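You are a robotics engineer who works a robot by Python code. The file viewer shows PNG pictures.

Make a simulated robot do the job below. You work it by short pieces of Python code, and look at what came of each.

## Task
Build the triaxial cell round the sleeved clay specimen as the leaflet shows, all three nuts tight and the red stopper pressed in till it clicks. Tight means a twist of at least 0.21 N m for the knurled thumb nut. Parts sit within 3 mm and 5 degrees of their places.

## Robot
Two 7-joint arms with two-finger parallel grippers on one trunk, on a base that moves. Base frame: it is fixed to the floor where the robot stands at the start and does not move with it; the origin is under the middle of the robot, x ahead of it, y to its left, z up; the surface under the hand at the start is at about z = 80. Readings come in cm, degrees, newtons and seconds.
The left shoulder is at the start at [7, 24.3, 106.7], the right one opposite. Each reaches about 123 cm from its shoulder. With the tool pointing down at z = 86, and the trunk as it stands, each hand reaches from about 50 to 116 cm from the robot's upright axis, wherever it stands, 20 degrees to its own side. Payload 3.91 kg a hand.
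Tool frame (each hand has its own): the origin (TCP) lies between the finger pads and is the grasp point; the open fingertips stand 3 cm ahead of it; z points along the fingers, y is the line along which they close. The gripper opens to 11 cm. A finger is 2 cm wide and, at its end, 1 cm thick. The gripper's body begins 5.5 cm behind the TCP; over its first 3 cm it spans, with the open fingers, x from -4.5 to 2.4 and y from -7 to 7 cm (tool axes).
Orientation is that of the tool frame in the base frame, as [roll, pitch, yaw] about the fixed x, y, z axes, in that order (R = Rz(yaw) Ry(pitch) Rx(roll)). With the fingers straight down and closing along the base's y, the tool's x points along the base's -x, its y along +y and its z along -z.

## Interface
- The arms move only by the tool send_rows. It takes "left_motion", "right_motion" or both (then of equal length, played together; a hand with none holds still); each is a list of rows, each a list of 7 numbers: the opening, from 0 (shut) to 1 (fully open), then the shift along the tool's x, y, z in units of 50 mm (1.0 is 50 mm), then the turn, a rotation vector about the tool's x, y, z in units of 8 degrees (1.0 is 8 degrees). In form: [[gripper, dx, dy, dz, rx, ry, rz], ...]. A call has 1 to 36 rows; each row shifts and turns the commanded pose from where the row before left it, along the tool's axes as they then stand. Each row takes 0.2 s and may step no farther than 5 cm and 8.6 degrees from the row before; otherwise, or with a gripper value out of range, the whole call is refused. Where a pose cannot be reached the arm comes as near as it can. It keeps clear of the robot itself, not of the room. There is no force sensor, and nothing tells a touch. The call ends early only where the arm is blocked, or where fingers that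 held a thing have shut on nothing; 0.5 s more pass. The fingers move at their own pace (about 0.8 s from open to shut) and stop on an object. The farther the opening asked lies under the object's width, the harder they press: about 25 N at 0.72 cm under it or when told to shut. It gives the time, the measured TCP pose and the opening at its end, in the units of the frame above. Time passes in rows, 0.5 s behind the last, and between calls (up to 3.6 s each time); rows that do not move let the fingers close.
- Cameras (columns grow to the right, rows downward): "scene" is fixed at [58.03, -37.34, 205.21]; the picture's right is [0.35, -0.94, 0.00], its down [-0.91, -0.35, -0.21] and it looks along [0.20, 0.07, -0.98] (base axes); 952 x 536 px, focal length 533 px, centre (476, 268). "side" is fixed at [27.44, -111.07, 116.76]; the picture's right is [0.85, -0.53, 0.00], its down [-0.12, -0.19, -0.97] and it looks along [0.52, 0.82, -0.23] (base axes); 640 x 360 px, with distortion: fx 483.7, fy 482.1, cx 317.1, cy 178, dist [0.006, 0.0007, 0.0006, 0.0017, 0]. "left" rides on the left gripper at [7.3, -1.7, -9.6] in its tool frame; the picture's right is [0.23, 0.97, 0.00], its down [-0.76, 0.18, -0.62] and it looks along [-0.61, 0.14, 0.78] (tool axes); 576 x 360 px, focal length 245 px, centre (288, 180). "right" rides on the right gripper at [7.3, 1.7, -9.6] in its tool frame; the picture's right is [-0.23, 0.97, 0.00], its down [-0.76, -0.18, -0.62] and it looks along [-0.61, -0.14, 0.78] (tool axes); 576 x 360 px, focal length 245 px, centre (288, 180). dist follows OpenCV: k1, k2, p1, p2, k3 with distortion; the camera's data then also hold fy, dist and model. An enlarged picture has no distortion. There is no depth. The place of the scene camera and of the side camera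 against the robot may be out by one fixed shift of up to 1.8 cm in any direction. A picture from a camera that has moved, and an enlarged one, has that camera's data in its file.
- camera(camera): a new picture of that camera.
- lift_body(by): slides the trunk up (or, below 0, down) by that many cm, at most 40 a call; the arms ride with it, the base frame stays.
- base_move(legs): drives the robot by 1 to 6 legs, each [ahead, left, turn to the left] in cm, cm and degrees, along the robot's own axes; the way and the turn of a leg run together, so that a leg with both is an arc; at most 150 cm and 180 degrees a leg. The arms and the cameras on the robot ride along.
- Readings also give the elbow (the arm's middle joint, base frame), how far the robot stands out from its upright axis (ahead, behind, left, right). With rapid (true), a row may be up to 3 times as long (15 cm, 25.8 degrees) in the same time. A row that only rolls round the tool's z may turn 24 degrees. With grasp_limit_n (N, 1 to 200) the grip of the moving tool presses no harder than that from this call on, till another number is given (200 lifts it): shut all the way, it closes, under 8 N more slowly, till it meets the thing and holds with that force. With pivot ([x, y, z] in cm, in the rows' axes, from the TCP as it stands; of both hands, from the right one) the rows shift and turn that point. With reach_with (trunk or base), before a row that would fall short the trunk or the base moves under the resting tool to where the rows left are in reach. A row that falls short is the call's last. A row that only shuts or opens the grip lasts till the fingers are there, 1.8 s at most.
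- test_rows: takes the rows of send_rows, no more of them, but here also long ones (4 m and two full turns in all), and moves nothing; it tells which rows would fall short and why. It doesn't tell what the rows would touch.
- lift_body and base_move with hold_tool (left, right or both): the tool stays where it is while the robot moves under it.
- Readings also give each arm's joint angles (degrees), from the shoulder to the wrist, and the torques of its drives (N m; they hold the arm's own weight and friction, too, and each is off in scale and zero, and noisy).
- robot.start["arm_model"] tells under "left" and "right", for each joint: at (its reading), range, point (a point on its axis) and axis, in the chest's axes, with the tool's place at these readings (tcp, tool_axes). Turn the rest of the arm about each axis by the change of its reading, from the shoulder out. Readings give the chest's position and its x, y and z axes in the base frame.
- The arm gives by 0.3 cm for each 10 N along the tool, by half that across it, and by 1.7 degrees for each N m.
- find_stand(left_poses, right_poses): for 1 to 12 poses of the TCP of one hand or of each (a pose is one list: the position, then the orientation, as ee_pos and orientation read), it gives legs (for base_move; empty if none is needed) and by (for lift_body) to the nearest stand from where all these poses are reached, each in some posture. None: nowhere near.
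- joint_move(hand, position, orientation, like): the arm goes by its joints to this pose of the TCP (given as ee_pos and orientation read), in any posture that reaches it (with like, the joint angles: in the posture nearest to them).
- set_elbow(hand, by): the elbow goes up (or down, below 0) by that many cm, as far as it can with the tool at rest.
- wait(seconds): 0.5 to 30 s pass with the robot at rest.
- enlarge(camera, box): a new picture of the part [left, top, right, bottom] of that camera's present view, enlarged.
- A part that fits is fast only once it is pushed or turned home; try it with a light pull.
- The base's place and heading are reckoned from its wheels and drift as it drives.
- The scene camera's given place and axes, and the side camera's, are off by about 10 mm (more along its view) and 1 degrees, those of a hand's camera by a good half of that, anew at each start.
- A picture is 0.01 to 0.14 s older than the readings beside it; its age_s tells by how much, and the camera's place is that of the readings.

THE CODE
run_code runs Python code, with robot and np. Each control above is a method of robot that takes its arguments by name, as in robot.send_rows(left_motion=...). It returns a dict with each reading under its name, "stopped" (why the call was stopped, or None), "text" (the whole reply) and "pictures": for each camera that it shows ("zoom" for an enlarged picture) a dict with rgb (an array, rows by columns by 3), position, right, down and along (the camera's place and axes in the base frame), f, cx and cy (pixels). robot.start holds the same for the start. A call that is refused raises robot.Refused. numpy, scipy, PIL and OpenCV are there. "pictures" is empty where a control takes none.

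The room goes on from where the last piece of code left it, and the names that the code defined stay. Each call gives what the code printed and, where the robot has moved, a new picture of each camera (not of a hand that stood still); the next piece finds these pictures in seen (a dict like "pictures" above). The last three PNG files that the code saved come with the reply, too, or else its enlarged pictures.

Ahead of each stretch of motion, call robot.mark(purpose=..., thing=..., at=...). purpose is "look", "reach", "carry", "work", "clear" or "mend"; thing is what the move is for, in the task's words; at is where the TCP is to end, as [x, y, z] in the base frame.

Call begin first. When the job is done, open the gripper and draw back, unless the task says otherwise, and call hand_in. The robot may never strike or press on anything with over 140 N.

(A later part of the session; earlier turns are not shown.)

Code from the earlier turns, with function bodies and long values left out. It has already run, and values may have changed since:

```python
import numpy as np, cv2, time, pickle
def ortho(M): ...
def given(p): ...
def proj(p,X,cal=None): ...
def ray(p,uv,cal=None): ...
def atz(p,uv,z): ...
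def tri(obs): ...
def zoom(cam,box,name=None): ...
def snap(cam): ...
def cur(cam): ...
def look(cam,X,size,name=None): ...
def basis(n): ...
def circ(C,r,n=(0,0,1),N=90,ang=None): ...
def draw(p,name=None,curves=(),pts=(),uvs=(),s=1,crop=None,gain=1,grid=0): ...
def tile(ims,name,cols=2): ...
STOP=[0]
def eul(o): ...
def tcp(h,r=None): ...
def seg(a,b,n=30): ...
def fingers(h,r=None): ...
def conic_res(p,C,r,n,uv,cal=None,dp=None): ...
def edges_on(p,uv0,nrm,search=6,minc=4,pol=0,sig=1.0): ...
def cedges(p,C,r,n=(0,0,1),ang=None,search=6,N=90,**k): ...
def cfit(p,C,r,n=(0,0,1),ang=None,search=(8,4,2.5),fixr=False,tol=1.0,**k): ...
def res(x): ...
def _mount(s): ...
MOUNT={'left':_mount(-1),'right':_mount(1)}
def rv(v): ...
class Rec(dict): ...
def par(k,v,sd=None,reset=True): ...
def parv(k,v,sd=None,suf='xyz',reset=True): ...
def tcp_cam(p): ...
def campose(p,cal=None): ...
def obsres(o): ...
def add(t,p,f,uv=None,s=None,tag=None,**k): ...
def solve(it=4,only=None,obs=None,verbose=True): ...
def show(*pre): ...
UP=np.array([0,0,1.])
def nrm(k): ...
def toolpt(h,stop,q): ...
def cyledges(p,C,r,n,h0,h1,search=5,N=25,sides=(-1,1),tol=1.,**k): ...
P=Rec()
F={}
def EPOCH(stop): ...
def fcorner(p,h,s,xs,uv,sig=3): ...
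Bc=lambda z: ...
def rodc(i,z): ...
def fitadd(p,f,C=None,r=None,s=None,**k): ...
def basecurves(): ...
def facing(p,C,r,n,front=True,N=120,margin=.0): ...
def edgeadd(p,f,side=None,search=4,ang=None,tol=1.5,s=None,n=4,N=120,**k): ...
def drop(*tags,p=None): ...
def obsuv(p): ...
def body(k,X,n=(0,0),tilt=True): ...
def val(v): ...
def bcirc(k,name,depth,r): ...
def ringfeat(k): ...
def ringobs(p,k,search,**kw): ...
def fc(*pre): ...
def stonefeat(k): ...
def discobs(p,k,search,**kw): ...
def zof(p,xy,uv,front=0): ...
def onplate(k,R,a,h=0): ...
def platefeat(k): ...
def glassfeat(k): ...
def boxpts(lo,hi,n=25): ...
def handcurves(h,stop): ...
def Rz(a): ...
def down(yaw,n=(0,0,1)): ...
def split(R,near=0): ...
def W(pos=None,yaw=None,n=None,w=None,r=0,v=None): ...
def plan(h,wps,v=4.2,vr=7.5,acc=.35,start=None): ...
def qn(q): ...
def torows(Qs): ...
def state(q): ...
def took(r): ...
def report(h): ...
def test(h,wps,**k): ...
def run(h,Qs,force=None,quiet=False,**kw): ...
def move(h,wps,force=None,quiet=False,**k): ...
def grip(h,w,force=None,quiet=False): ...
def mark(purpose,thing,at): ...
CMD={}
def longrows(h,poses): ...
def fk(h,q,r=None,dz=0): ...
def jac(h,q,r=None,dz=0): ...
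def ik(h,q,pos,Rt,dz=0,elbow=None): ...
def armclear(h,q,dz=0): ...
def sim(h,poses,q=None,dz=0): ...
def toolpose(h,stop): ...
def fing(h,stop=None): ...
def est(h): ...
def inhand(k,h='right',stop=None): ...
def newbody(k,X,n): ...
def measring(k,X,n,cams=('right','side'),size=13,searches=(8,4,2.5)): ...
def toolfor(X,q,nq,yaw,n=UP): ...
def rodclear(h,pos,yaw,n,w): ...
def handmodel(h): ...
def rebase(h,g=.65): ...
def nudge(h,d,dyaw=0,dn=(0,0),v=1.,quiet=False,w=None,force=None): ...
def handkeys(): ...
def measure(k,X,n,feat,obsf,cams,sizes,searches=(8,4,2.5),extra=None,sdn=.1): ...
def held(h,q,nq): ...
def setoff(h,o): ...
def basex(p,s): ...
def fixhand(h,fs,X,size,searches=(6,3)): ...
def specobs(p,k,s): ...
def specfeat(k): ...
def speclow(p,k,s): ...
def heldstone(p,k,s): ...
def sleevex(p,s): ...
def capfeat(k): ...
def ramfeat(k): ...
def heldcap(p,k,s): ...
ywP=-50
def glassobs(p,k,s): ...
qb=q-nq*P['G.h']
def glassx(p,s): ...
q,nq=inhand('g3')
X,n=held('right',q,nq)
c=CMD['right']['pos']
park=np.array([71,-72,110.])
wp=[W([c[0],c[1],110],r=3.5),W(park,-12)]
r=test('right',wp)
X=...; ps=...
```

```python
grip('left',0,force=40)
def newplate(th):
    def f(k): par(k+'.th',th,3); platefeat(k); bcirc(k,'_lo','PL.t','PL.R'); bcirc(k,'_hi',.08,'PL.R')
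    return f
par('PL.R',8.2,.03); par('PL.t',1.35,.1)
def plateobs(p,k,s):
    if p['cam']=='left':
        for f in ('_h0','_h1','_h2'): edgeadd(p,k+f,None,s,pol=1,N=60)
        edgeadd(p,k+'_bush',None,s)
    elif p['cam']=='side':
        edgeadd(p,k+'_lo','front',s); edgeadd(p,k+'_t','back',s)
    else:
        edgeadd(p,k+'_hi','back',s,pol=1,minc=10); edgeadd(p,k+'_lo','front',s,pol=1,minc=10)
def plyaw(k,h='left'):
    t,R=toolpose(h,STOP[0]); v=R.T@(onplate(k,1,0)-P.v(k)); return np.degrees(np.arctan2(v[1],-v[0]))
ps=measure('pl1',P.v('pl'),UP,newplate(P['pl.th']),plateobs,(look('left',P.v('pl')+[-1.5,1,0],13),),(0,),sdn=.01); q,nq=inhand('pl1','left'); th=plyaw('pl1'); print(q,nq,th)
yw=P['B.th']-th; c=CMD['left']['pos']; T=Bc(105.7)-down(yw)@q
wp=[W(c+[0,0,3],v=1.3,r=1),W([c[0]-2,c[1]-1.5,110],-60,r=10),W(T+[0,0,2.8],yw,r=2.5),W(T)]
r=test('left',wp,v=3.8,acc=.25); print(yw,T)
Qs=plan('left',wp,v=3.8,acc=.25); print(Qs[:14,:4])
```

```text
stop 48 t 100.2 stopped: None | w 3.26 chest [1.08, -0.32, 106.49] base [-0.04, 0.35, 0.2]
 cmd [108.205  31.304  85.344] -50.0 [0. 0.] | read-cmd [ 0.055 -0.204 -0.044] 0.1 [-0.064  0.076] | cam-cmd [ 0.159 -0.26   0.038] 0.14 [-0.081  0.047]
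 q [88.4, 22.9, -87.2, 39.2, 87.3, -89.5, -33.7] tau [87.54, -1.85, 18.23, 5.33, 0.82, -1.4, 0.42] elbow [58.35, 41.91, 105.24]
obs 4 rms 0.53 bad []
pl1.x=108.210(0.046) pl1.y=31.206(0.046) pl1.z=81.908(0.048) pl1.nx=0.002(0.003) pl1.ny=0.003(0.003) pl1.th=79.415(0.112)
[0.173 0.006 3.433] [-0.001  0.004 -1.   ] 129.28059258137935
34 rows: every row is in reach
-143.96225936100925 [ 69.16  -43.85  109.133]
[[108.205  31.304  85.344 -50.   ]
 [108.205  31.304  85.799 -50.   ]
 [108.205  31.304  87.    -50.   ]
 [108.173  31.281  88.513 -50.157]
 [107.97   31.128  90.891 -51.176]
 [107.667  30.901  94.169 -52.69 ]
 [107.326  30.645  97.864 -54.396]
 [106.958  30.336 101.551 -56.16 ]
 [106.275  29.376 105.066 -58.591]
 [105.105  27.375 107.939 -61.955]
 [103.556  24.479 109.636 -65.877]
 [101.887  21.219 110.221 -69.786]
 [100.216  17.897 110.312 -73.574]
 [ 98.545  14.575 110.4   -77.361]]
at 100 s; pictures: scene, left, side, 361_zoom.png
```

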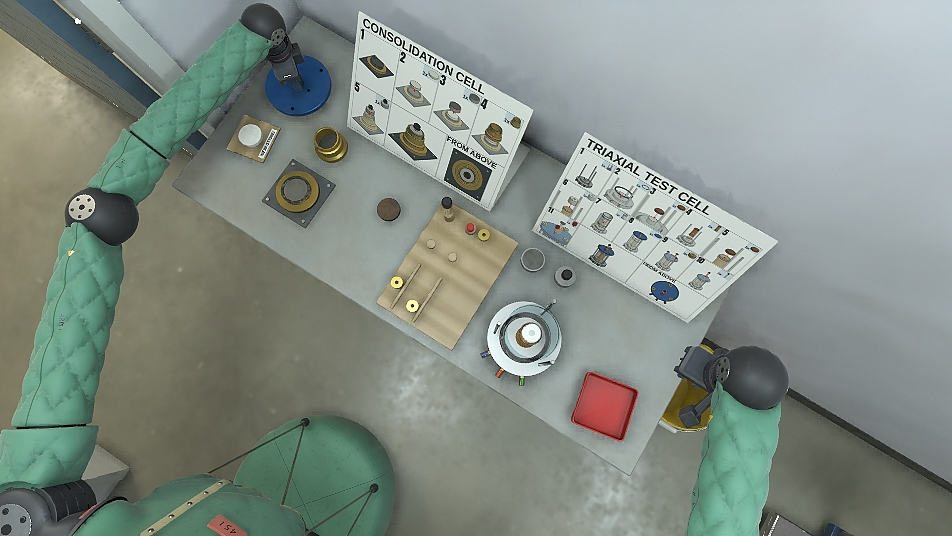

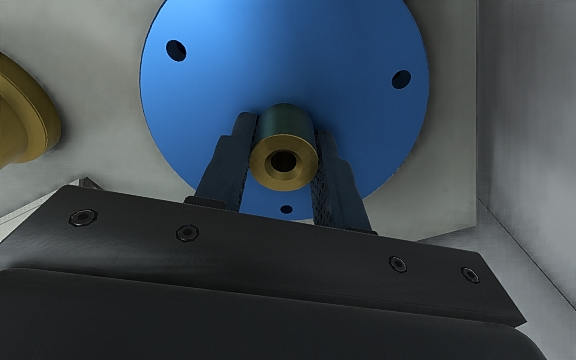

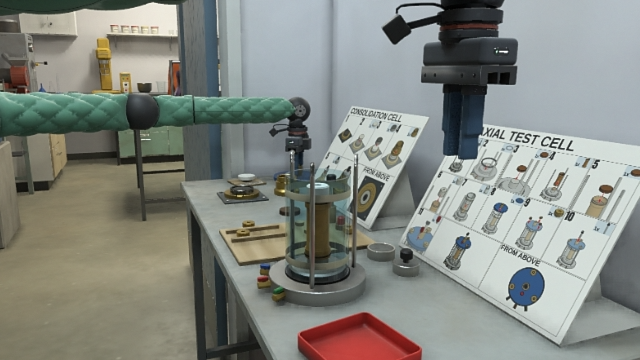

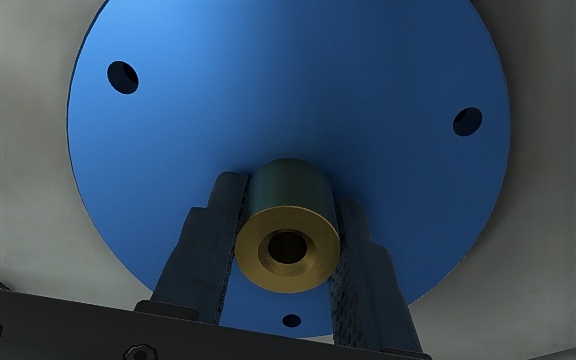

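```python
mark('carry','blue top plate',T-[0,0,4.5]); move('left',[W(c+[0,0,2.5])],v=1.3)
X,n=held('left',q,nq); ps=measure('pl2',X,n,newplate(P['pl.th']),plateobs,(look('left',X+[-1.5,1,0],13),),(0,),sdn=.02); q2,nq2=inhand('pl2','left'); print(q2,nq2,plyaw('pl2'))
if abs(q2[2]-q[2])<.08:
    wp=[W([c[0]-2,c[1]-1.5,110],-60,r=12),W(T+[0,0,3.1],yw,r=2.5),W(T+[0,0,.3])]
    move('left',wp,v=3.8,acc=.25)
    X,n=held('left',q2,nq2); t,R=toolpose('left',STOP[0])
    ps=measure('pl3',X,n,newplate(P['B.th']),plateobs,(look('left',X+R[:,0]*1.8,13),look('side',X,11),look('scene',X,19)),(0,0,0),sdn=.02,searches=(10,5,2.5)); print(inhand('pl3','left'),plyaw('pl3'),P.v('pl3')-Bc(103),P['pl3.th']-P['B.th'])
    tile([draw(p,s=1.5 if p['cam']!='scene' else 1,curves=fc('pl3_'),gain=1.2) for p in ps],'a.png')
```

```text
stop 49 t 102.3 stopped: None | w 3.26 chest [1.26, -0.22, 106.59] base [-0.04, 0.35, 0.2]
 cmd [108.205  31.304  87.844] -50.0 [0. 0.] | read-cmd [ 0.025 -0.044 -0.004] -0.0 [-0.077 -0.064] | cam-cmd [ 0.037 -0.106 -0.015] 0.07 [-0.1   -0.014]
 q [90.3, 23.4, -88.4, 40.1, 88.8, -90.6, -33.3] tau [100.27, -0.66, 24.33, 1.62, 0.16, -0.9, 0.31] elbow [58.48, 42.19, 106.97]
obs 4 rms 0.52 bad []
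pl2.x=108.138(0.046) pl2.y=31.366(0.046) pl2.z=84.385(0.048) pl2.nx=0.000(0.003) pl2.ny=0.002(0.003) pl2.th=78.510(0.113)
[0.171 0.008 3.45 ] [ 0.001  0.003 -1.   ] 128.4363015857252
stop 50 t 109.6 stopped: None | w 3.25 chest [1.05, -0.81, 106.54] base [-0.04, 0.35, 0.2]
 cmd [ 69.16  -43.85  109.433] -143.96 [0. 0.] | read-cmd [-0.09  -0.06  -0.073] 0.06 [ 0.14  -0.022] | cam-cmd [-0.147 -0.147  0.046] 0.18 [0.055 0.045]
 q [103.5, -17.4, -79.9, 60.8, 98.2, -100.8, -63.7] tau [74.79, 12.04, 28.96, -3.47, 0.34, -1.22, 0.27] elbow [55.79, 4.57, 119.27]
obs 8 rms 0.65 bad []
pl3.x=69.182(0.009) pl3.y=-43.865(0.010) pl3.z=105.931(0.007) pl3.nx=0.000(0.001) pl3.ny=-0.001(0.001) pl3.th=-17.732(0.104)
(array([0.178, 0.005, 3.494]), array([-0.002,  0.001, -1.   ])) 126.05251966685684 [-0.121 -0.111  2.931] -3.0507627490588245
at 110 s; pictures: scene, left, side, a.png
```

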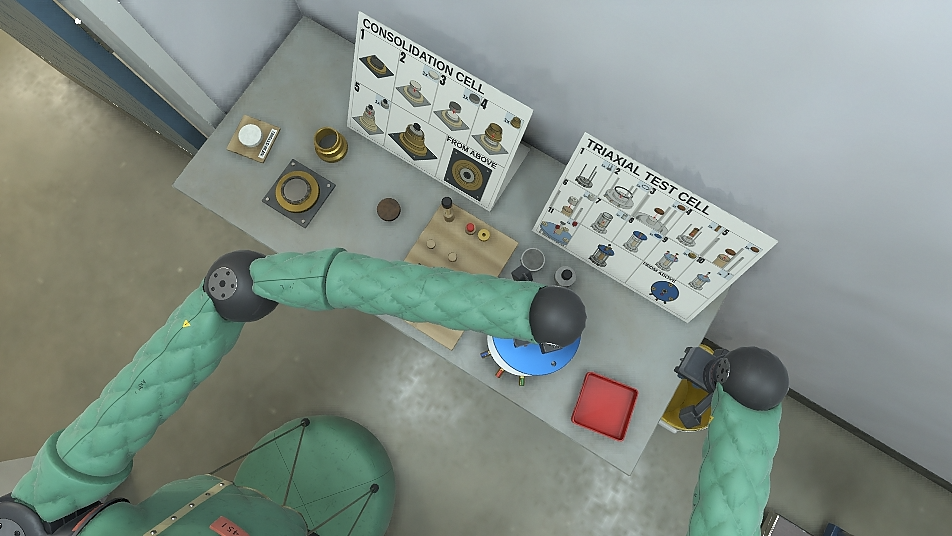

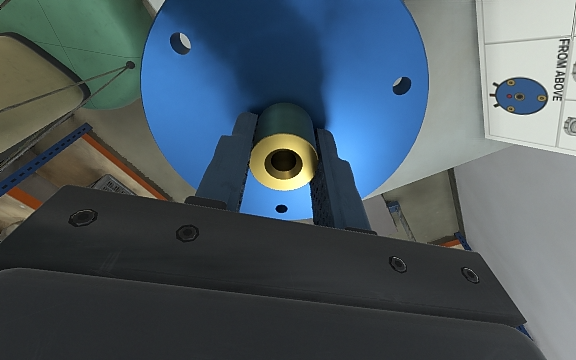

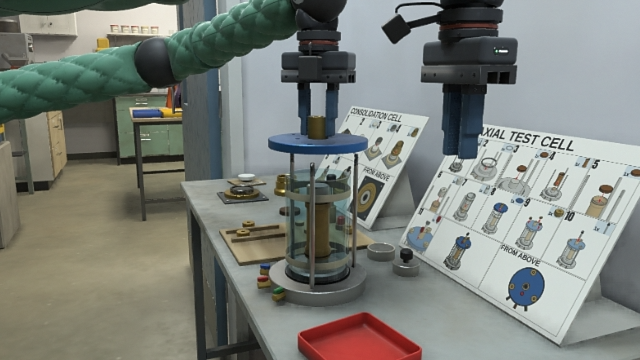

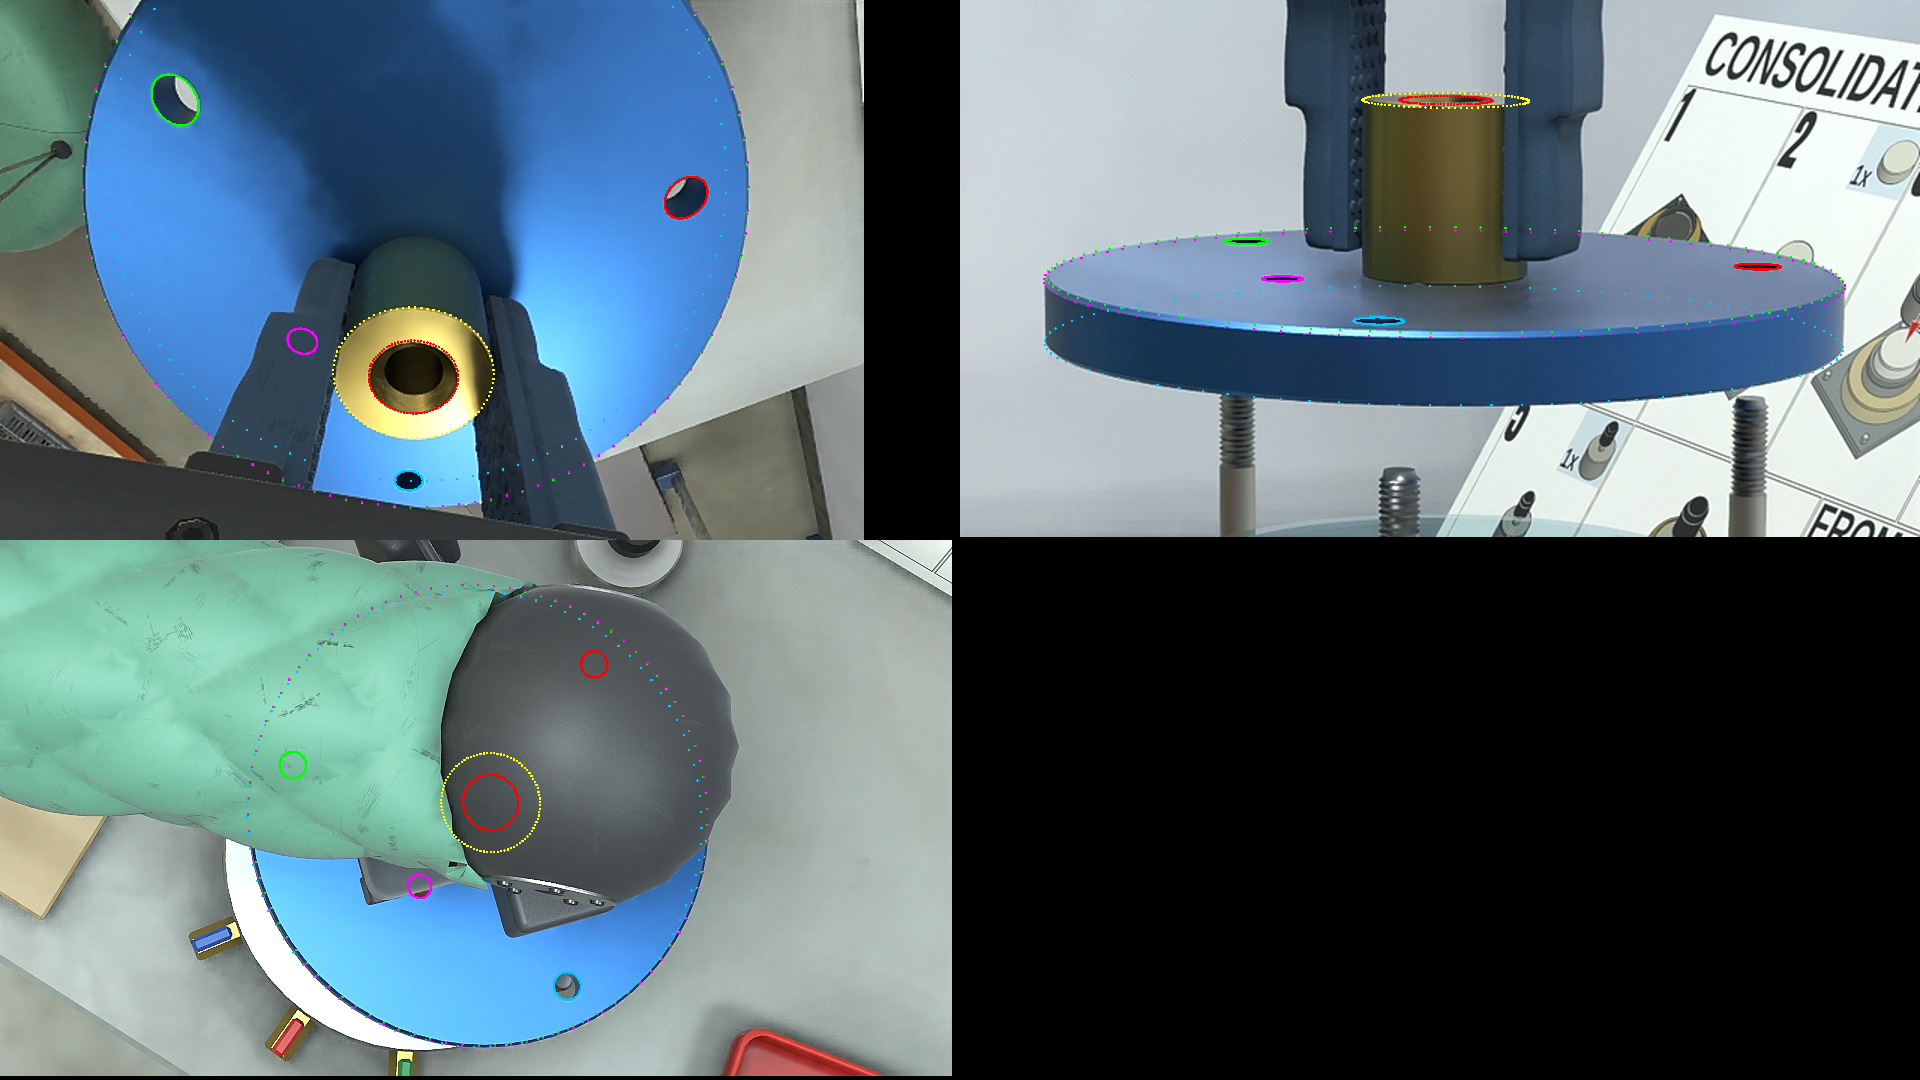

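```python
def plateobs(p,k,s):
    if p['cam']=='left':
        for f in ('_h0','_h1','_h2'): edgeadd(p,k+f,None,s,pol=1,N=60)
        edgeadd(p,k+'_bush',None,s)
    elif p['cam']=='side':
        edgeadd(p,k+'_lo','front',s); edgeadd(p,k+'_t','back',s); add('cyl',p,k+'_hi',cyledges(p,*F[k+'_hi'](),-1.1,-.15,s,N=10),n=4)
    else:
        edgeadd(p,k+'_hi','back',s,pol=1,minc=10); edgeadd(p,k+'_lo','front',s,pol=1,minc=10); edgeadd(p,k+'_h2',None,s,N=40)
def measplate(k,q,nq,th):
    X,n=held('left',q,nq); t,R=toolpose('left',STOP[0])
    ps=measure(k,X,n,newplate(th+est('left')[1]),plateobs,(look('left',X+R[:,0]*1.8,13),look('side',X,11),look('scene',X,19)),(0,0,0),sdn=.02,searches=(8,4,2.5))
    print(inhand(k,'left'),plyaw(k),'off',P.v(k)-Bc(P['B.z4']),P[k+'.th']-P['B.th']); print([ (F[k+'_h%d'%i]()[0]-rodc(i,P['B.z4']+1.4)) for i in range(3)])
    tile([draw(ps[1],s=1.5,gain=1.2),draw(ps[2],s=4,gain=1.2,crop=np.r_[proj(ps[2],F[k+'_h2']()[0])-60,proj(ps[2],F[k+'_h2']()[0])+60])],'a.png'); drop('',p=ps)
    return (*inhand(k,'left'),plyaw(k))
q,nq=inhand('pl3','left'); th=plyaw('pl3'); drop('pl1','pl2','pl3')
nudge('left',[.09,.08,-1.2],dyaw=3.05,v=.5)
q,nq,th=measplate('pl4',q,nq,th)
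```

```text
stop 51 t 111.1 stopped: None | w 3.25 chest [1.05, -0.8, 106.53] base [-0.04, 0.35, 0.2]
 cmd [ 69.25  -43.77  108.233] -140.91 [0. 0.] | read-cmd [-0.18  -0.1   -0.003] 0.01 [-0.189  0.233] | cam-cmd [-0.162 -0.192 -0.058] 0.17 [-0.222  0.125]
 q [102.7, -17.0, -80.4, 61.9, 97.5, -100.0, -60.2] tau [75.77, 11.54, 28.1, -2.22, 0.18, -1.02, 0.37] elbow [56.3, 5.07, 118.36]
obs 10 rms 0.76 bad []
pl4.x=69.226(0.007) pl4.y=-43.728(0.008) pl4.z=104.726(0.007) pl4.nx=-0.005(0.001) pl4.ny=0.002(0.001) pl4.th=-14.703(0.083)
(array([0.182, 0.003, 3.489]), array([-0.001, -0.   , -1.   ])) 126.04154464136442 off [-0.077  0.025  1.714] -0.021760213783080573
[array([-0.077,  0.022,  0.35 ]), array([-0.074,  0.025,  0.295]), array([-0.079,  0.026,  0.303])]
at 111 s; pictures: scene, left, side, a.png
```

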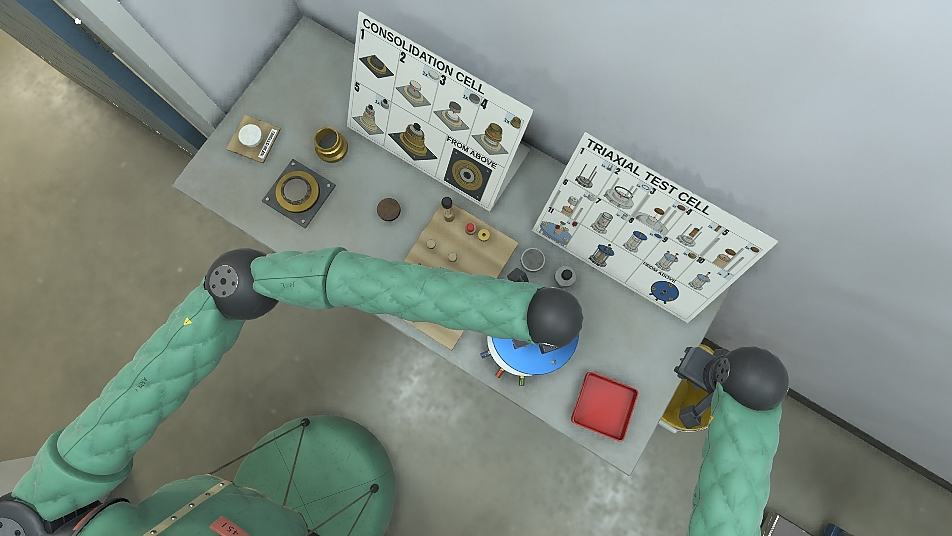

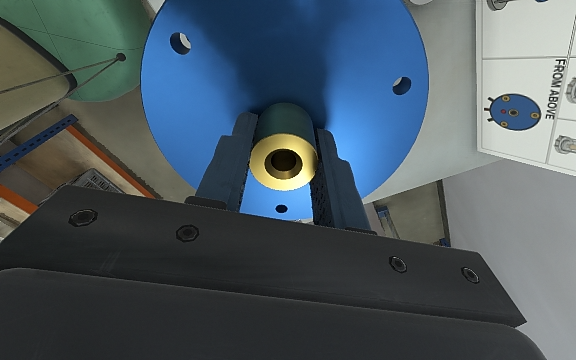

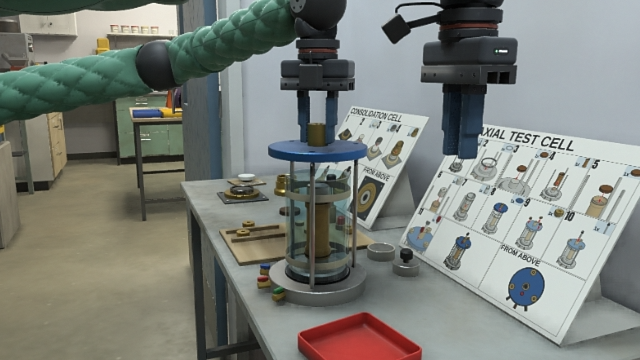

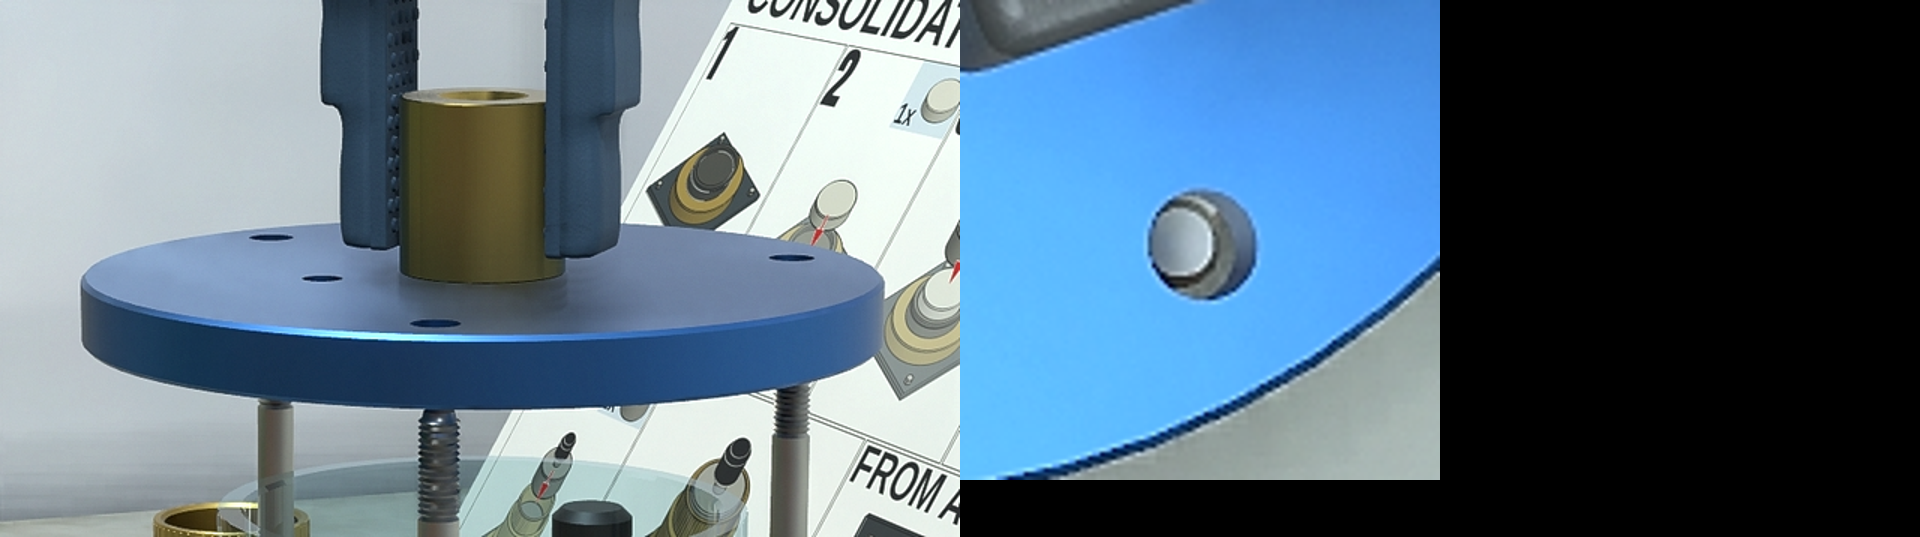

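```python
nudge('left',[.05,-.015,-1.0],v=.35)
q5,nq5,th5=measplate('pl5',q,nq,th)
if abs(q5[2]-q[2])<.06 and P['pl5.z']<103.9:
    e=P.v('pl5')-(P.v('g5')+Bc(0))/2
    nudge('left',[-.5*e[0],-.5*e[1],P['g5.z']+1.38-P['pl5.z']],v=.5)
    q,nq,th=measplate('pl6',q5,nq5,th5)
```

```text
stop 52 t 112.4 stopped: None | w 3.25 chest [1.05, -0.81, 106.53] base [-0.04, 0.35, 0.2]
 cmd [ 69.3   -43.785 107.233] -140.91 [0. 0.] | read-cmd [-0.18   0.075 -0.053] -0.09 [0.015 0.141] | cam-cmd [-0.165  0.003 -0.008] -0.09 [-0.003 -0.05 ]
 q [102.0, -16.9, -80.7, 62.3, 97.0, -99.8, -60.3] tau [76.48, 9.97, 28.87, -4.03, 0.27, -1.03, 0.57] elbow [56.47, 5.15, 117.71]
obs 10 rms 0.74 bad []
pl5.x=69.340(0.007) pl5.y=-43.649(0.008) pl5.z=103.672(0.007) pl5.nx=-0.001(0.001) pl5.ny=0.000(0.001) pl5.th=-14.876(0.082)
(array([0.173, 0.008, 3.501]), array([-0.   , -0.001, -1.   ])) 126.11342705656732 off [0.038 0.105 0.66 ] -0.1938816630083835
[array([ 0.032,  0.082, -0.731]), array([ 0.06 ,  0.109, -0.743]), array([ 0.02 ,  0.119, -0.745])]
stop 53 t 114.3 stopped: None | w 3.25 chest [1.05, -0.81, 106.58] base [-0.04, 0.35, 0.2]
 cmd [ 69.267 -43.839 104.749] -140.91 [0. 0.] | read-cmd [-0.097  0.089 -0.119] -0.09 [0.092 0.204] | cam-cmd [-0.172  0.044  0.   ] -0.03 [0.027 0.064]
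 q [100.5, -16.5, -81.8, 63.5, 96.3, -98.4, -59.7] tau [77.56, 10.09, 29.97, -2.72, 0.03, -1.61, 0.33] elbow [56.94, 5.31, 116.58]
obs 10 rms 0.91 bad []
pl6.x=69.316(0.006) pl6.y=-43.668(0.008) pl6.z=101.221(0.007) pl6.nx=0.001(0.001) pl6.ny=0.001(0.001) pl6.th=-14.872(0.083)
(array([0.173, 0.012, 3.496]), array([ 0.,  0., -1.])) 126.07898300907114 off [ 0.013  0.085 -1.791] -0.19023137382469812
[array([ 0.007,  0.063, -3.193]), array([ 0.035,  0.089, -3.196]), array([-0.005,  0.099, -3.183])]
at 114 s; pictures: scene, left, side, a.png
```

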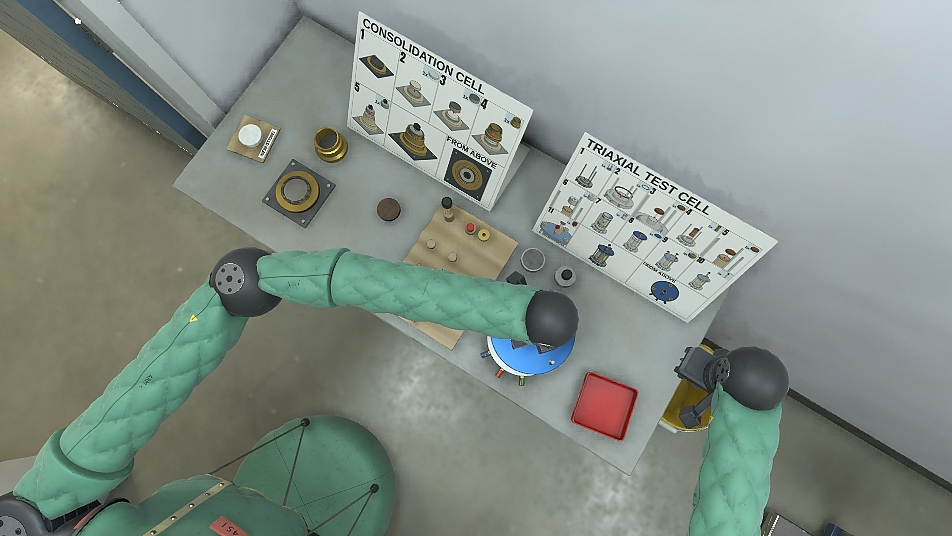

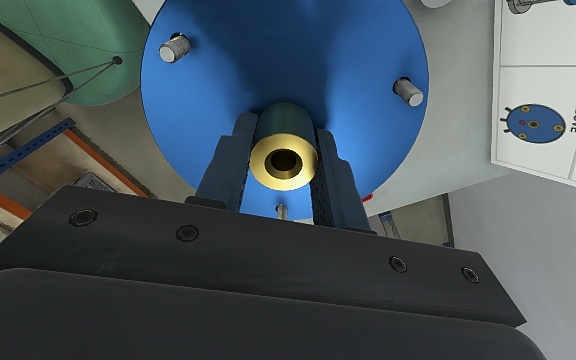

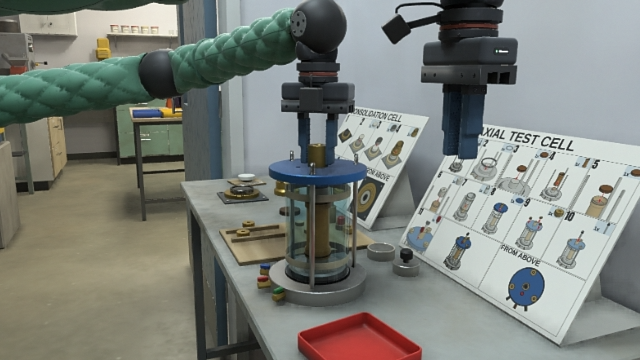

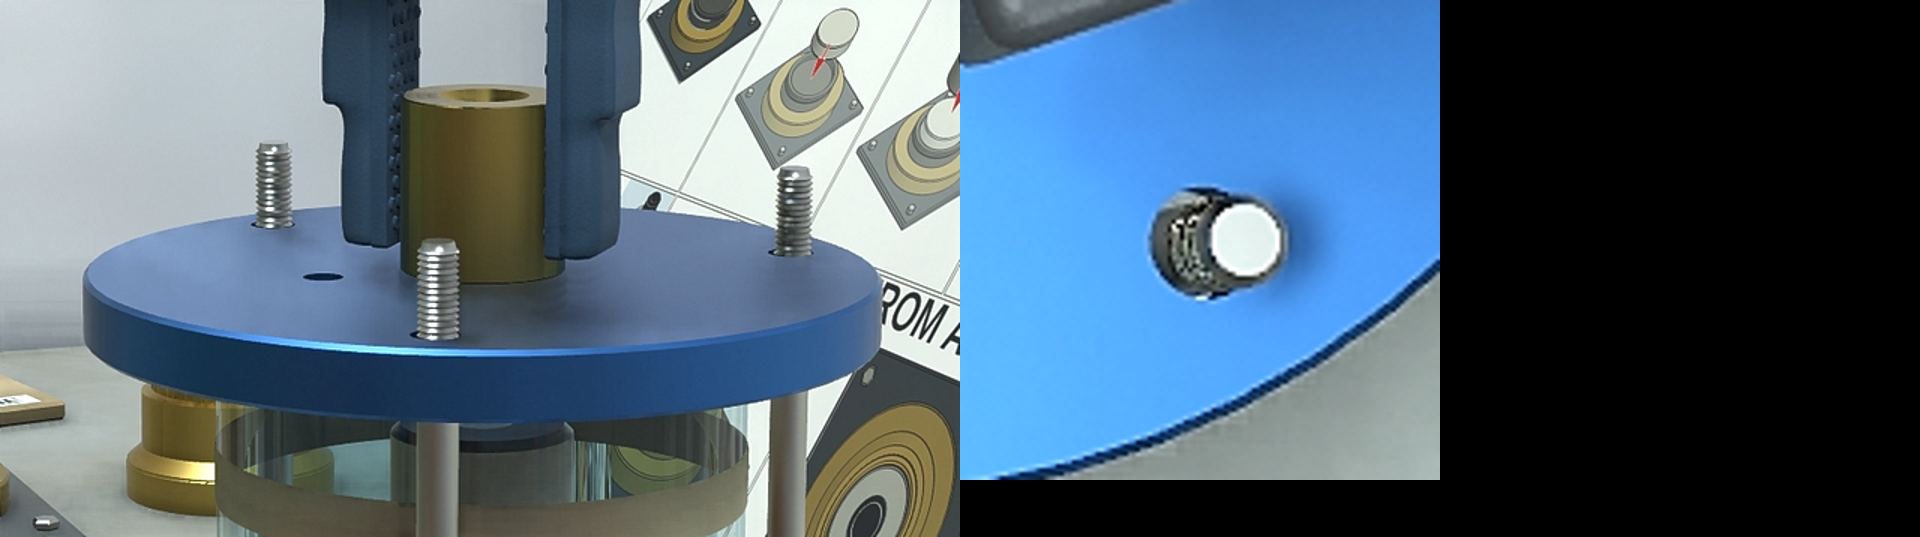

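```python
def nutpos(k): return np.array([P[k+'.x'],P[k+'.y'],P['N.z']])
print([nutpos(k) for k in ('n1','n2','n3')])
c=CMD['left']['pos']; r2=rodc(2,105)
print(robot.test_rows(left_motion=longrows('left',[[c[0],c[1],111,-141],[r2[0],r2[1],110,-60],np.r_[r2,20],np.r_[r2,78],np.r_[r2,-30],np.r_[r2,-140],np.r_[r2,-245]]))['text'])
ywN=79; G=nutpos('n1')+[0,0,3-1.0]
wp=[W([c[0],c[1],111.5],r=2.5),W([G[0],G[1]-12,110],-60,r=7),W([G[0],G[1],98],45,w=4.2,r=6),W(G+[0,0,2.6],ywN)]
Qs=plan('left',wp,vr=8.3); print(Qs[:12,:4])
r=test('left',wp,vr=8.3)
if 'every row' in r['text']:
    mark('clear','blue top plate',c+[0,0,6]); grip('left',4.6,quiet=True)
    mark('reach','first thumb nut',G); move('left',wp,vr=8.3)
    def platefix(p,k,s):
        plateobs(p,k,s)
        if p['cam']=='scene': drop(k+'_h2',p=[p]); edgeadd(p,k+'_s',None,s,pol=1,N=40); edgeadd(p,k+'_bush',None,s)
        else: edgeadd(p,k+'_s',None,s,pol=1,N=40)
    X=P.v('pl6'); ps=measure('plF',X,UP,newplate(P['B.th']),platefix,(look('side',X,11),look('scene',X,19)),(0,0),sdn=.003,searches=(4,2.5)); print(P.v('plF')-Bc(P['g5.z']))
    for i in range(3): fitadd(ps[1],'rtc%d'%i,search=(3,2),N=40,pol=-1)
    p1=look('left',nutpos('n1'),5); fitadd(p1,'n1_h',pol=1,N=60,search=(12,4)); solve(); t,R=toolpose('left',STOP[0]); print(R.T@(nutpos('n1')-t))
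    tile([draw(ps[1],curves=fc('plF_')),draw(p1,s=1.5,curves=[circ(nutpos('n1'),1.4)]+fc('n1_h'))],'a.png')
```

```text
[array([ 70.583, -11.816,  82.619]), array([ 66.868, -17.294,  82.619]), array([ 88.524, -26.486,  82.619])]
left hand would fall short: row 2, 3 (row 2: the arm would meet the robot's body; short by 0.5 cm and 5.0 degrees; another posture of the arm reaches the last pose; with reach_with the robot looks for a place from which the rows are in reach)
[[  69.267  -43.839  104.749 -140.912]
 [  69.267  -43.839  105.447 -140.912]
 [  69.267  -43.839  107.54  -140.912]
 [  69.305  -43.262  110.785 -138.582]
 [  69.436  -41.261  111.307 -130.495]
 [  69.568  -39.26   111.157 -122.408]
 [  69.7    -37.258  111.007 -114.321]
 [  69.831  -35.257  110.857 -106.234]
 [  69.963  -33.256  110.707  -98.147]
 [  70.094  -31.255  110.557  -90.06 ]
 [  70.218  -29.319  110.36   -81.973]
 [  70.317  -27.579  110.022  -73.886]]
32 rows: every row is in reach
stop 55 t 122.4 stopped: None | w 4.37 chest [0.99, -0.59, 106.61] base [-0.04, 0.35, 0.2]
 cmd [ 70.583 -11.816  87.219] 79.0 [0. 0.] | read-cmd [-0.113  0.006 -0.059] -0.2 [ 0.098 -0.019] | cam-cmd [-0.076 -0.052 -0.18 ] -0.25 [0.102 0.083]
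 q [99.2, 17.4, -100.7, 100.9, 96.8, -80.4, 160.9] tau [69.61, -1.41, 27.8, -3.76, 0.34, -1.2, 0.0] elbow [58.67, 37.16, 114.3]
obs 8 rms 0.88 bad []
plF.x=69.300(0.006) plF.y=-43.681(0.008) plF.z=101.215(0.006) plF.nx=0.000(0.001) plF.ny=-0.000(0.001) plF.th=-14.931(0.275)
[-0.003  0.072  1.408]
rtc0 scene d [ 0.005 -0.004  0.   ] r 0.303 (0.303) n 40
rtc1 scene d [-0.001  0.002  0.   ] r 0.301 (0.303) n 40
rtc2 scene d [0.    0.001 0.   ] r 0.300 (0.303) n 40
n1_h left d [0.018 0.014 0.   ] r 0.441 (0.445) n 59
obs 274 rms 0.55 bad []
[-0.07  -0.111  4.484]
at 122 s; pictures: scene, left, side, a.png
```

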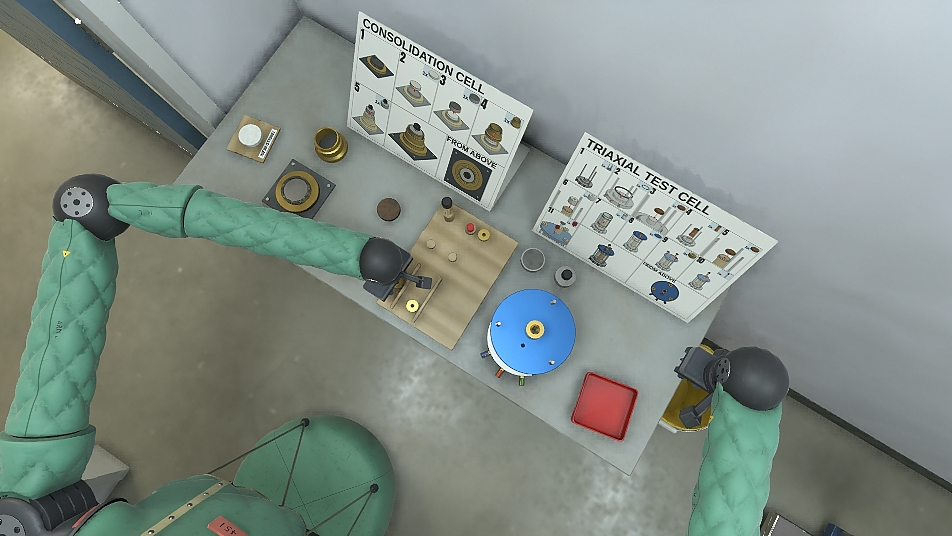

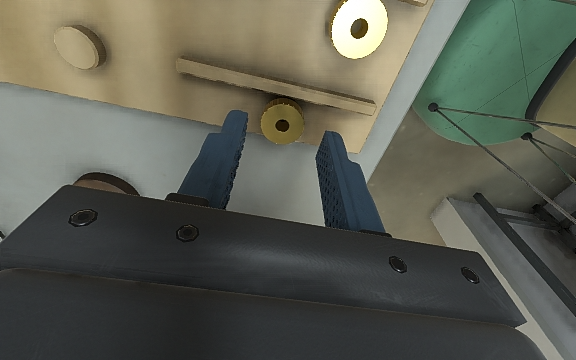

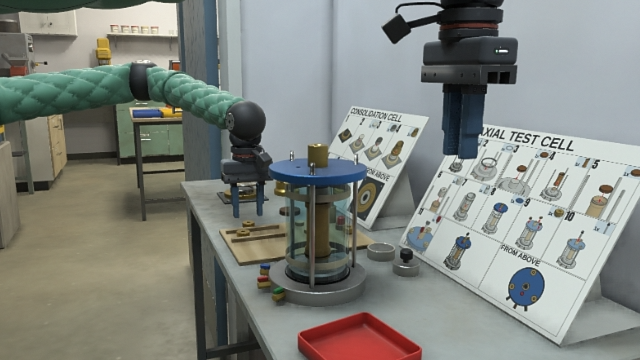

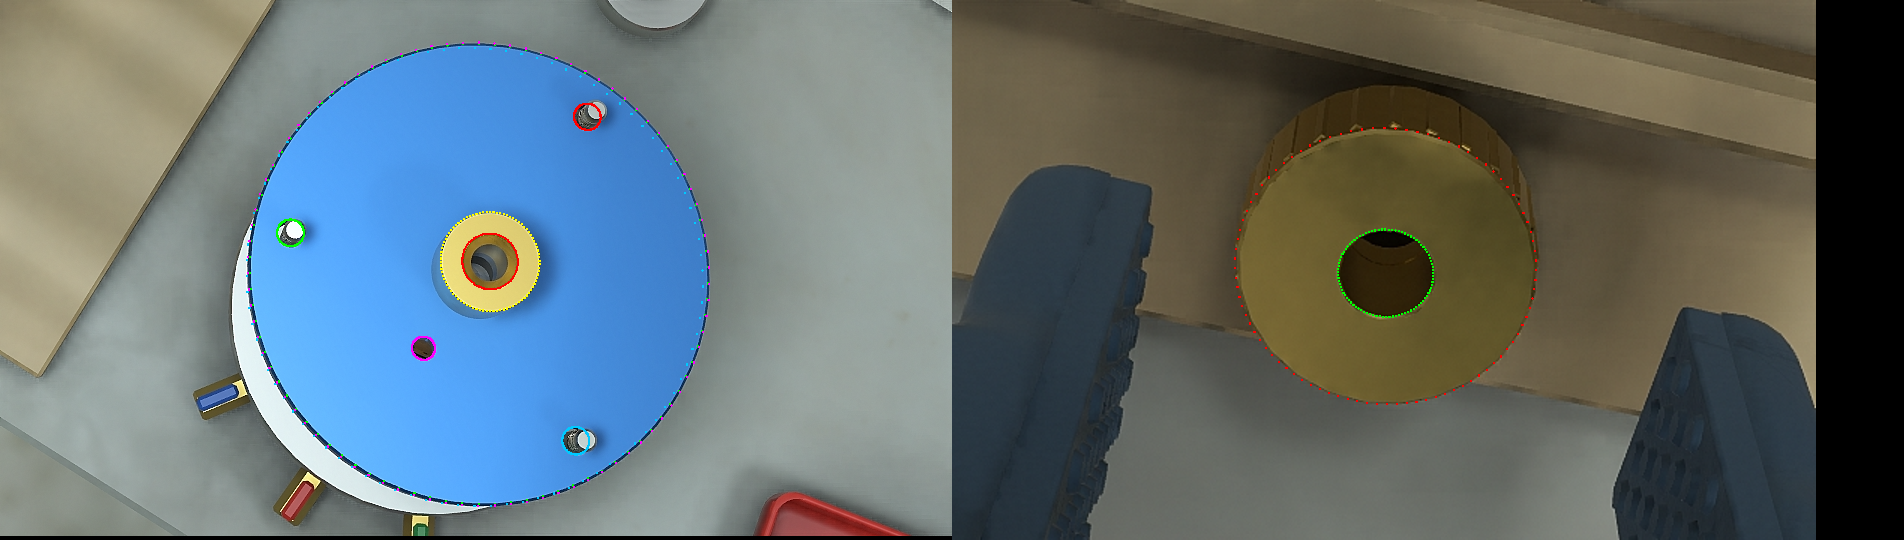

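```python
par('N.r',1.39,.02); par('N.k',1.15,.05)
def nutfeat(k): bcirc(k,'_h',0,'N.h');bcirc(k,'_t',.05,'N.r');bcirc(k,'_b','N.k','N.r');bcirc(k,'_hub',1.6,.9)
def nutobs(p,k,s):
    if p['cam'] in MOUNT:
        R=toolpose(p['cam'],p['stop'])[1]; edgeadd(p,k+'_h',None,s,pol=1,N=60)
        for f,fr in((k+'_t',False),(k+'_b',True)):
            g=F[f](); a=facing(p,*g,front=fr); a=a[np.abs((circ(*g,ang=a)-g[0])@R[:,0])>.5]; edgeadd(p,f,None,s,ang=a,minc=3,s=1.2,tol=2)
    else: edgeadd(p,k+'_b','front',s,s=1); edgeadd(p,k+'_t','back',s,s=1)
rebase('left',.4); G=nutpos('n1')+[0,0,3-1.08]
move('left',[W(G,ywN,UP)],v=1.4)
p1=fixhand('left',[('n1_h',None,dict(pol=1))],nutpos('n1'),5,searches=(20,4)); t,R=toolpose('left',STOP[0]); q=R.T@(nutpos('n1')-t); print(q)
if abs(q[1])<.3 and abs(q[0])<.25 and 1.7<q[2]<2.15:
    grip('left',0,force=40)
    ps=measure('na1',nutpos('n1')-R[:,1]*q[1],UP,nutfeat,nutobs,('left','side'),(5,6),sdn=.01,searches=(14,5,3)); q,nq=inhand('na1','left'); print(q,nq)
    tile([draw(ps[0],s=1.5,curves=fc('na1_')),draw(ps[1],s=3,curves=fc('na1_'),crop=(180,90,460,270))],'a.png')
```

```text
err [-0.108 -0.03  -0.11  -0.246  0.105  0.081] offset in all [-0.017  0.131  0.095 -0.097  0.225 -0.079]
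stop 56 t 124.1 stopped: None | w 4.37 chest [0.88, -0.45, 106.38] base [-0.04, 0.35, 0.2]
 cmd [ 70.589 -11.805  84.545] 79.0 [0. 0.] | read-cmd [-0.069  0.135 -0.005] 0.2 [-0.351 -0.238] | cam-cmd [-0.022  0.053  0.018] 0.15 [-0.323 -0.259]
 q [98.4, 17.3, -102.3, 101.1, 95.2, -78.8, 161.7] tau [68.21, 0.59, 26.26, -3.98, 0.23, -1.2, 0.27] elbow [59.22, 36.8, 113.22]
obs 1 rms 0.9 bad []
[ 0.116 -0.068  1.936]
stop 57 t 124.6 stopped: None | w 2.69 chest [0.88, -0.44, 106.38] base [-0.04, 0.35, 0.2]
 cmd [ 70.589 -11.805  84.545] 79.0 [0. 0.] | read-cmd [-0.119  0.095 -0.015] 0.2 [-0.43  -0.122] | cam-cmd [-0.118  0.111 -0.155] 0.29 [-0.269 -0.008]
 q [98.3, 17.3, -102.2, 101.1, 95.2, -78.7, 161.8] tau [70.36, -0.89, 25.19, -3.1, 0.19, -1.08, 0.37] elbow [59.22, 36.8, 113.22]
obs 5 rms 0.9 bad []
na1.x=70.468(0.033) na1.y=-11.801(0.048) na1.z=82.676(0.022) na1.nx=-0.001(0.008) na1.ny=-0.012(0.007)
[ 0.118 -0.004  1.845] [ 0.011 -0.006 -1.   ]
at 125 s; pictures: scene, left, side, a.png
```

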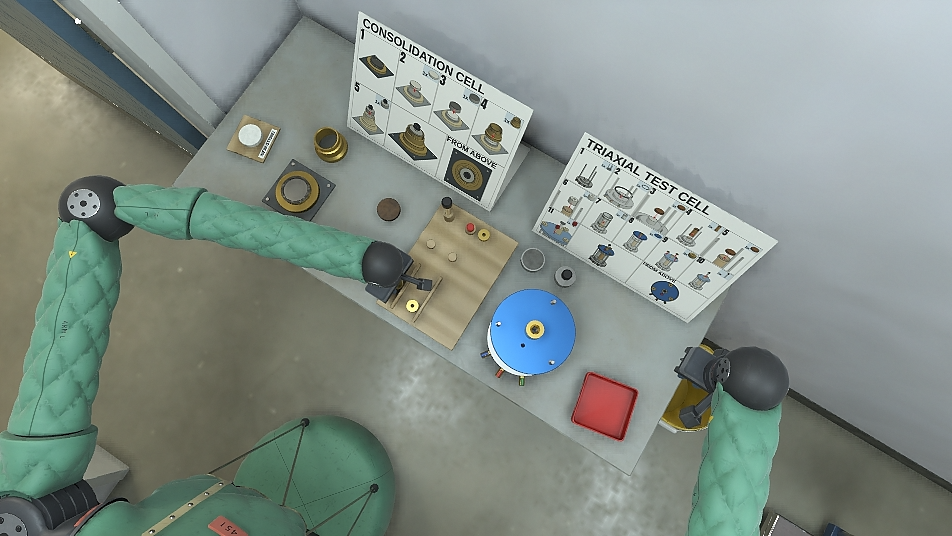

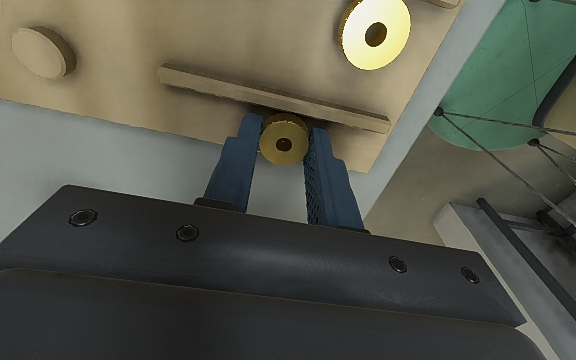

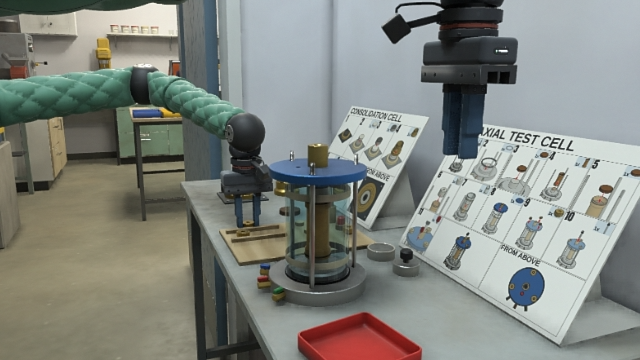

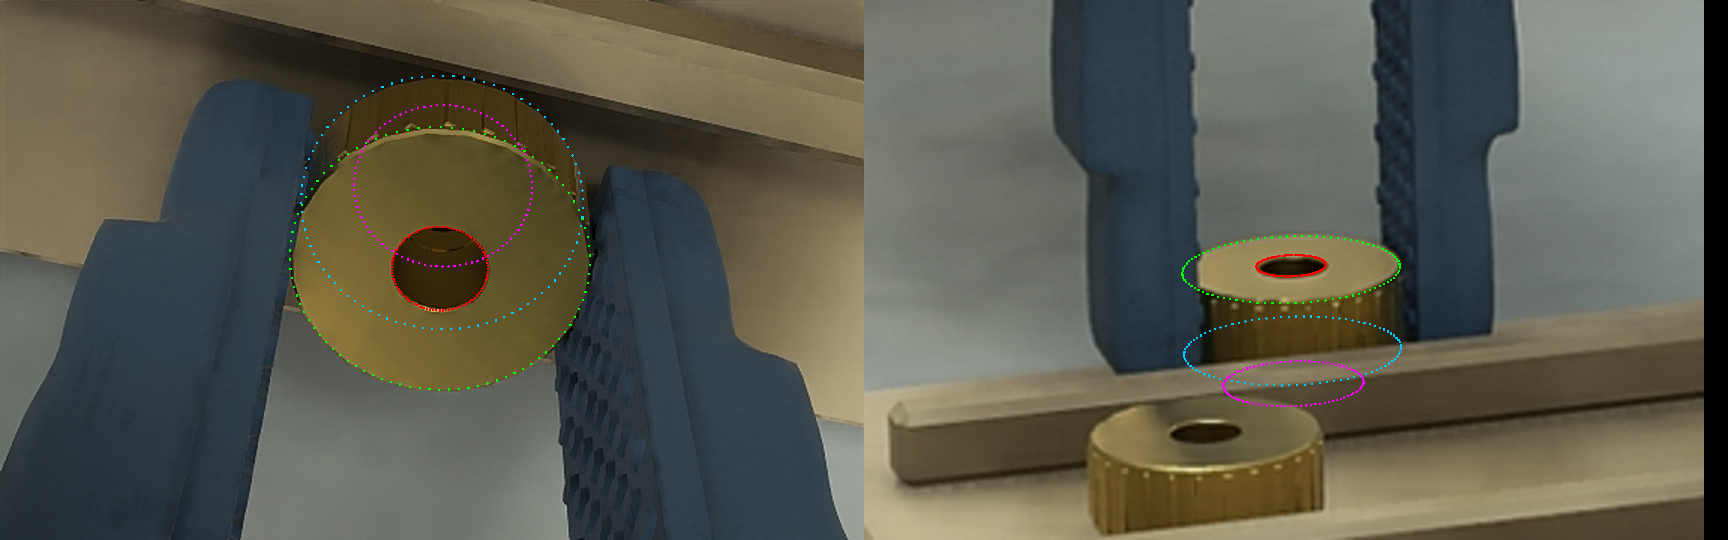

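```python
drop('na1'); c=CMD['left']['pos']; nq=np.array([0,0,-1.]); T=rodc(1,P['B.z4']+1.6+.8)-down(ywN)@q
wp=[W(c+[0,0,2.5],v=2,r=1),W([c[0],c[1]-1.5,110.5],r=11),W([T[0],T[1],110.5],r=2.5),W(T)]
r=test('left',wp)
def cellx(p,s):
    if p['cam'] in MOUNT:
        edgeadd(p,'plF_hi','back',s,minc=6); edgeadd(p,'plF_bush',None,s,minc=6); edgeadd(p,'plF_s',None,s,pol=1,N=40)
def measnut(h,k,q,nq,i,name='a.png'):
    X,n=held(h,q,nq); t,R=toolpose(h,STOP[0])
    p0=look(h,X+R[:,0]*2.0,12)
    for s in (8,3):
        drop('',p=[p0]); cellx(p0,s); solve(only=handkeys(),verbose=s==3)
    ps=measure(k,*held(h,q,nq),nutfeat,nutobs,(h,'side'),(5,6),sdn=.01,searches=(8,4,3)); e=F[k+'_hub']()[0]-rodc(i,P['B.z4'])
    print(inhand(k,h),'hub - rod top',e,'by hand',held(h,q+[0,0,1.6],nq)[0]-rodc(i,P['B.z4']),'gap to plate %.3f'%(P[k+'.z']-1.6-P['plF.z']))
    tile([draw(ps[0],s=1.3,curves=fc(k+'_h',k+'_t'),gain=1.3),draw(ps[1],s=3,crop=(200,130,440,330),gain=1.3,curves=fc(k+'_t',k+'_b')),draw(p0,s=1.3,curves=fc('plF_hi','plF_bush','plF_s'),gain=1.3)],name,3); out=(*inhand(k,h),e); drop('',p=ps+[p0]); return out
if 'every row' in r['text']:
    mark('carry','first thumb nut',T-[0,0,2.3]); move('left',wp)
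    q,nq,e=measnut('left','na2',q,nq,1)
```

```text
15 rows: every row is in reach
stop 58 t 128.2 stopped: None | w 2.69 chest [0.94, -0.75, 106.54] base [-0.04, 0.35, 0.2]
 cmd [ 68.102 -36.941 107.267] 79.0 [0. 0.] | read-cmd [-0.012 -0.099  0.043] 0.2 [-0.449 -0.22 ] | cam-cmd [-0.086 -0.09   0.116] 0.28 [-0.302 -0.031]
 q [110.2, -8.3, -91.5, 74.1, 109.6, -90.9, 161.6] tau [67.52, 13.4, 24.81, -6.89, 0.23, -1.18, 0.24] elbow [56.84, 12.9, 124.91]
obs 3 rms 0.8 bad []
obs 8 rms 0.93 bad []
na2.x=68.079(0.011) na2.y=-37.131(0.014) na2.z=105.581(0.011) na2.nx=0.002(0.007) na2.ny=-0.009(0.007)
(array([ 0.119, -0.012,  1.837]), array([ 0.007, -0.009, -1.   ])) hub - rod top [-0.008 -0.06   0.959] by hand [-0.003 -0.071  0.951] gap to plate 2.759
at 128 s; pictures: scene, left, side
```

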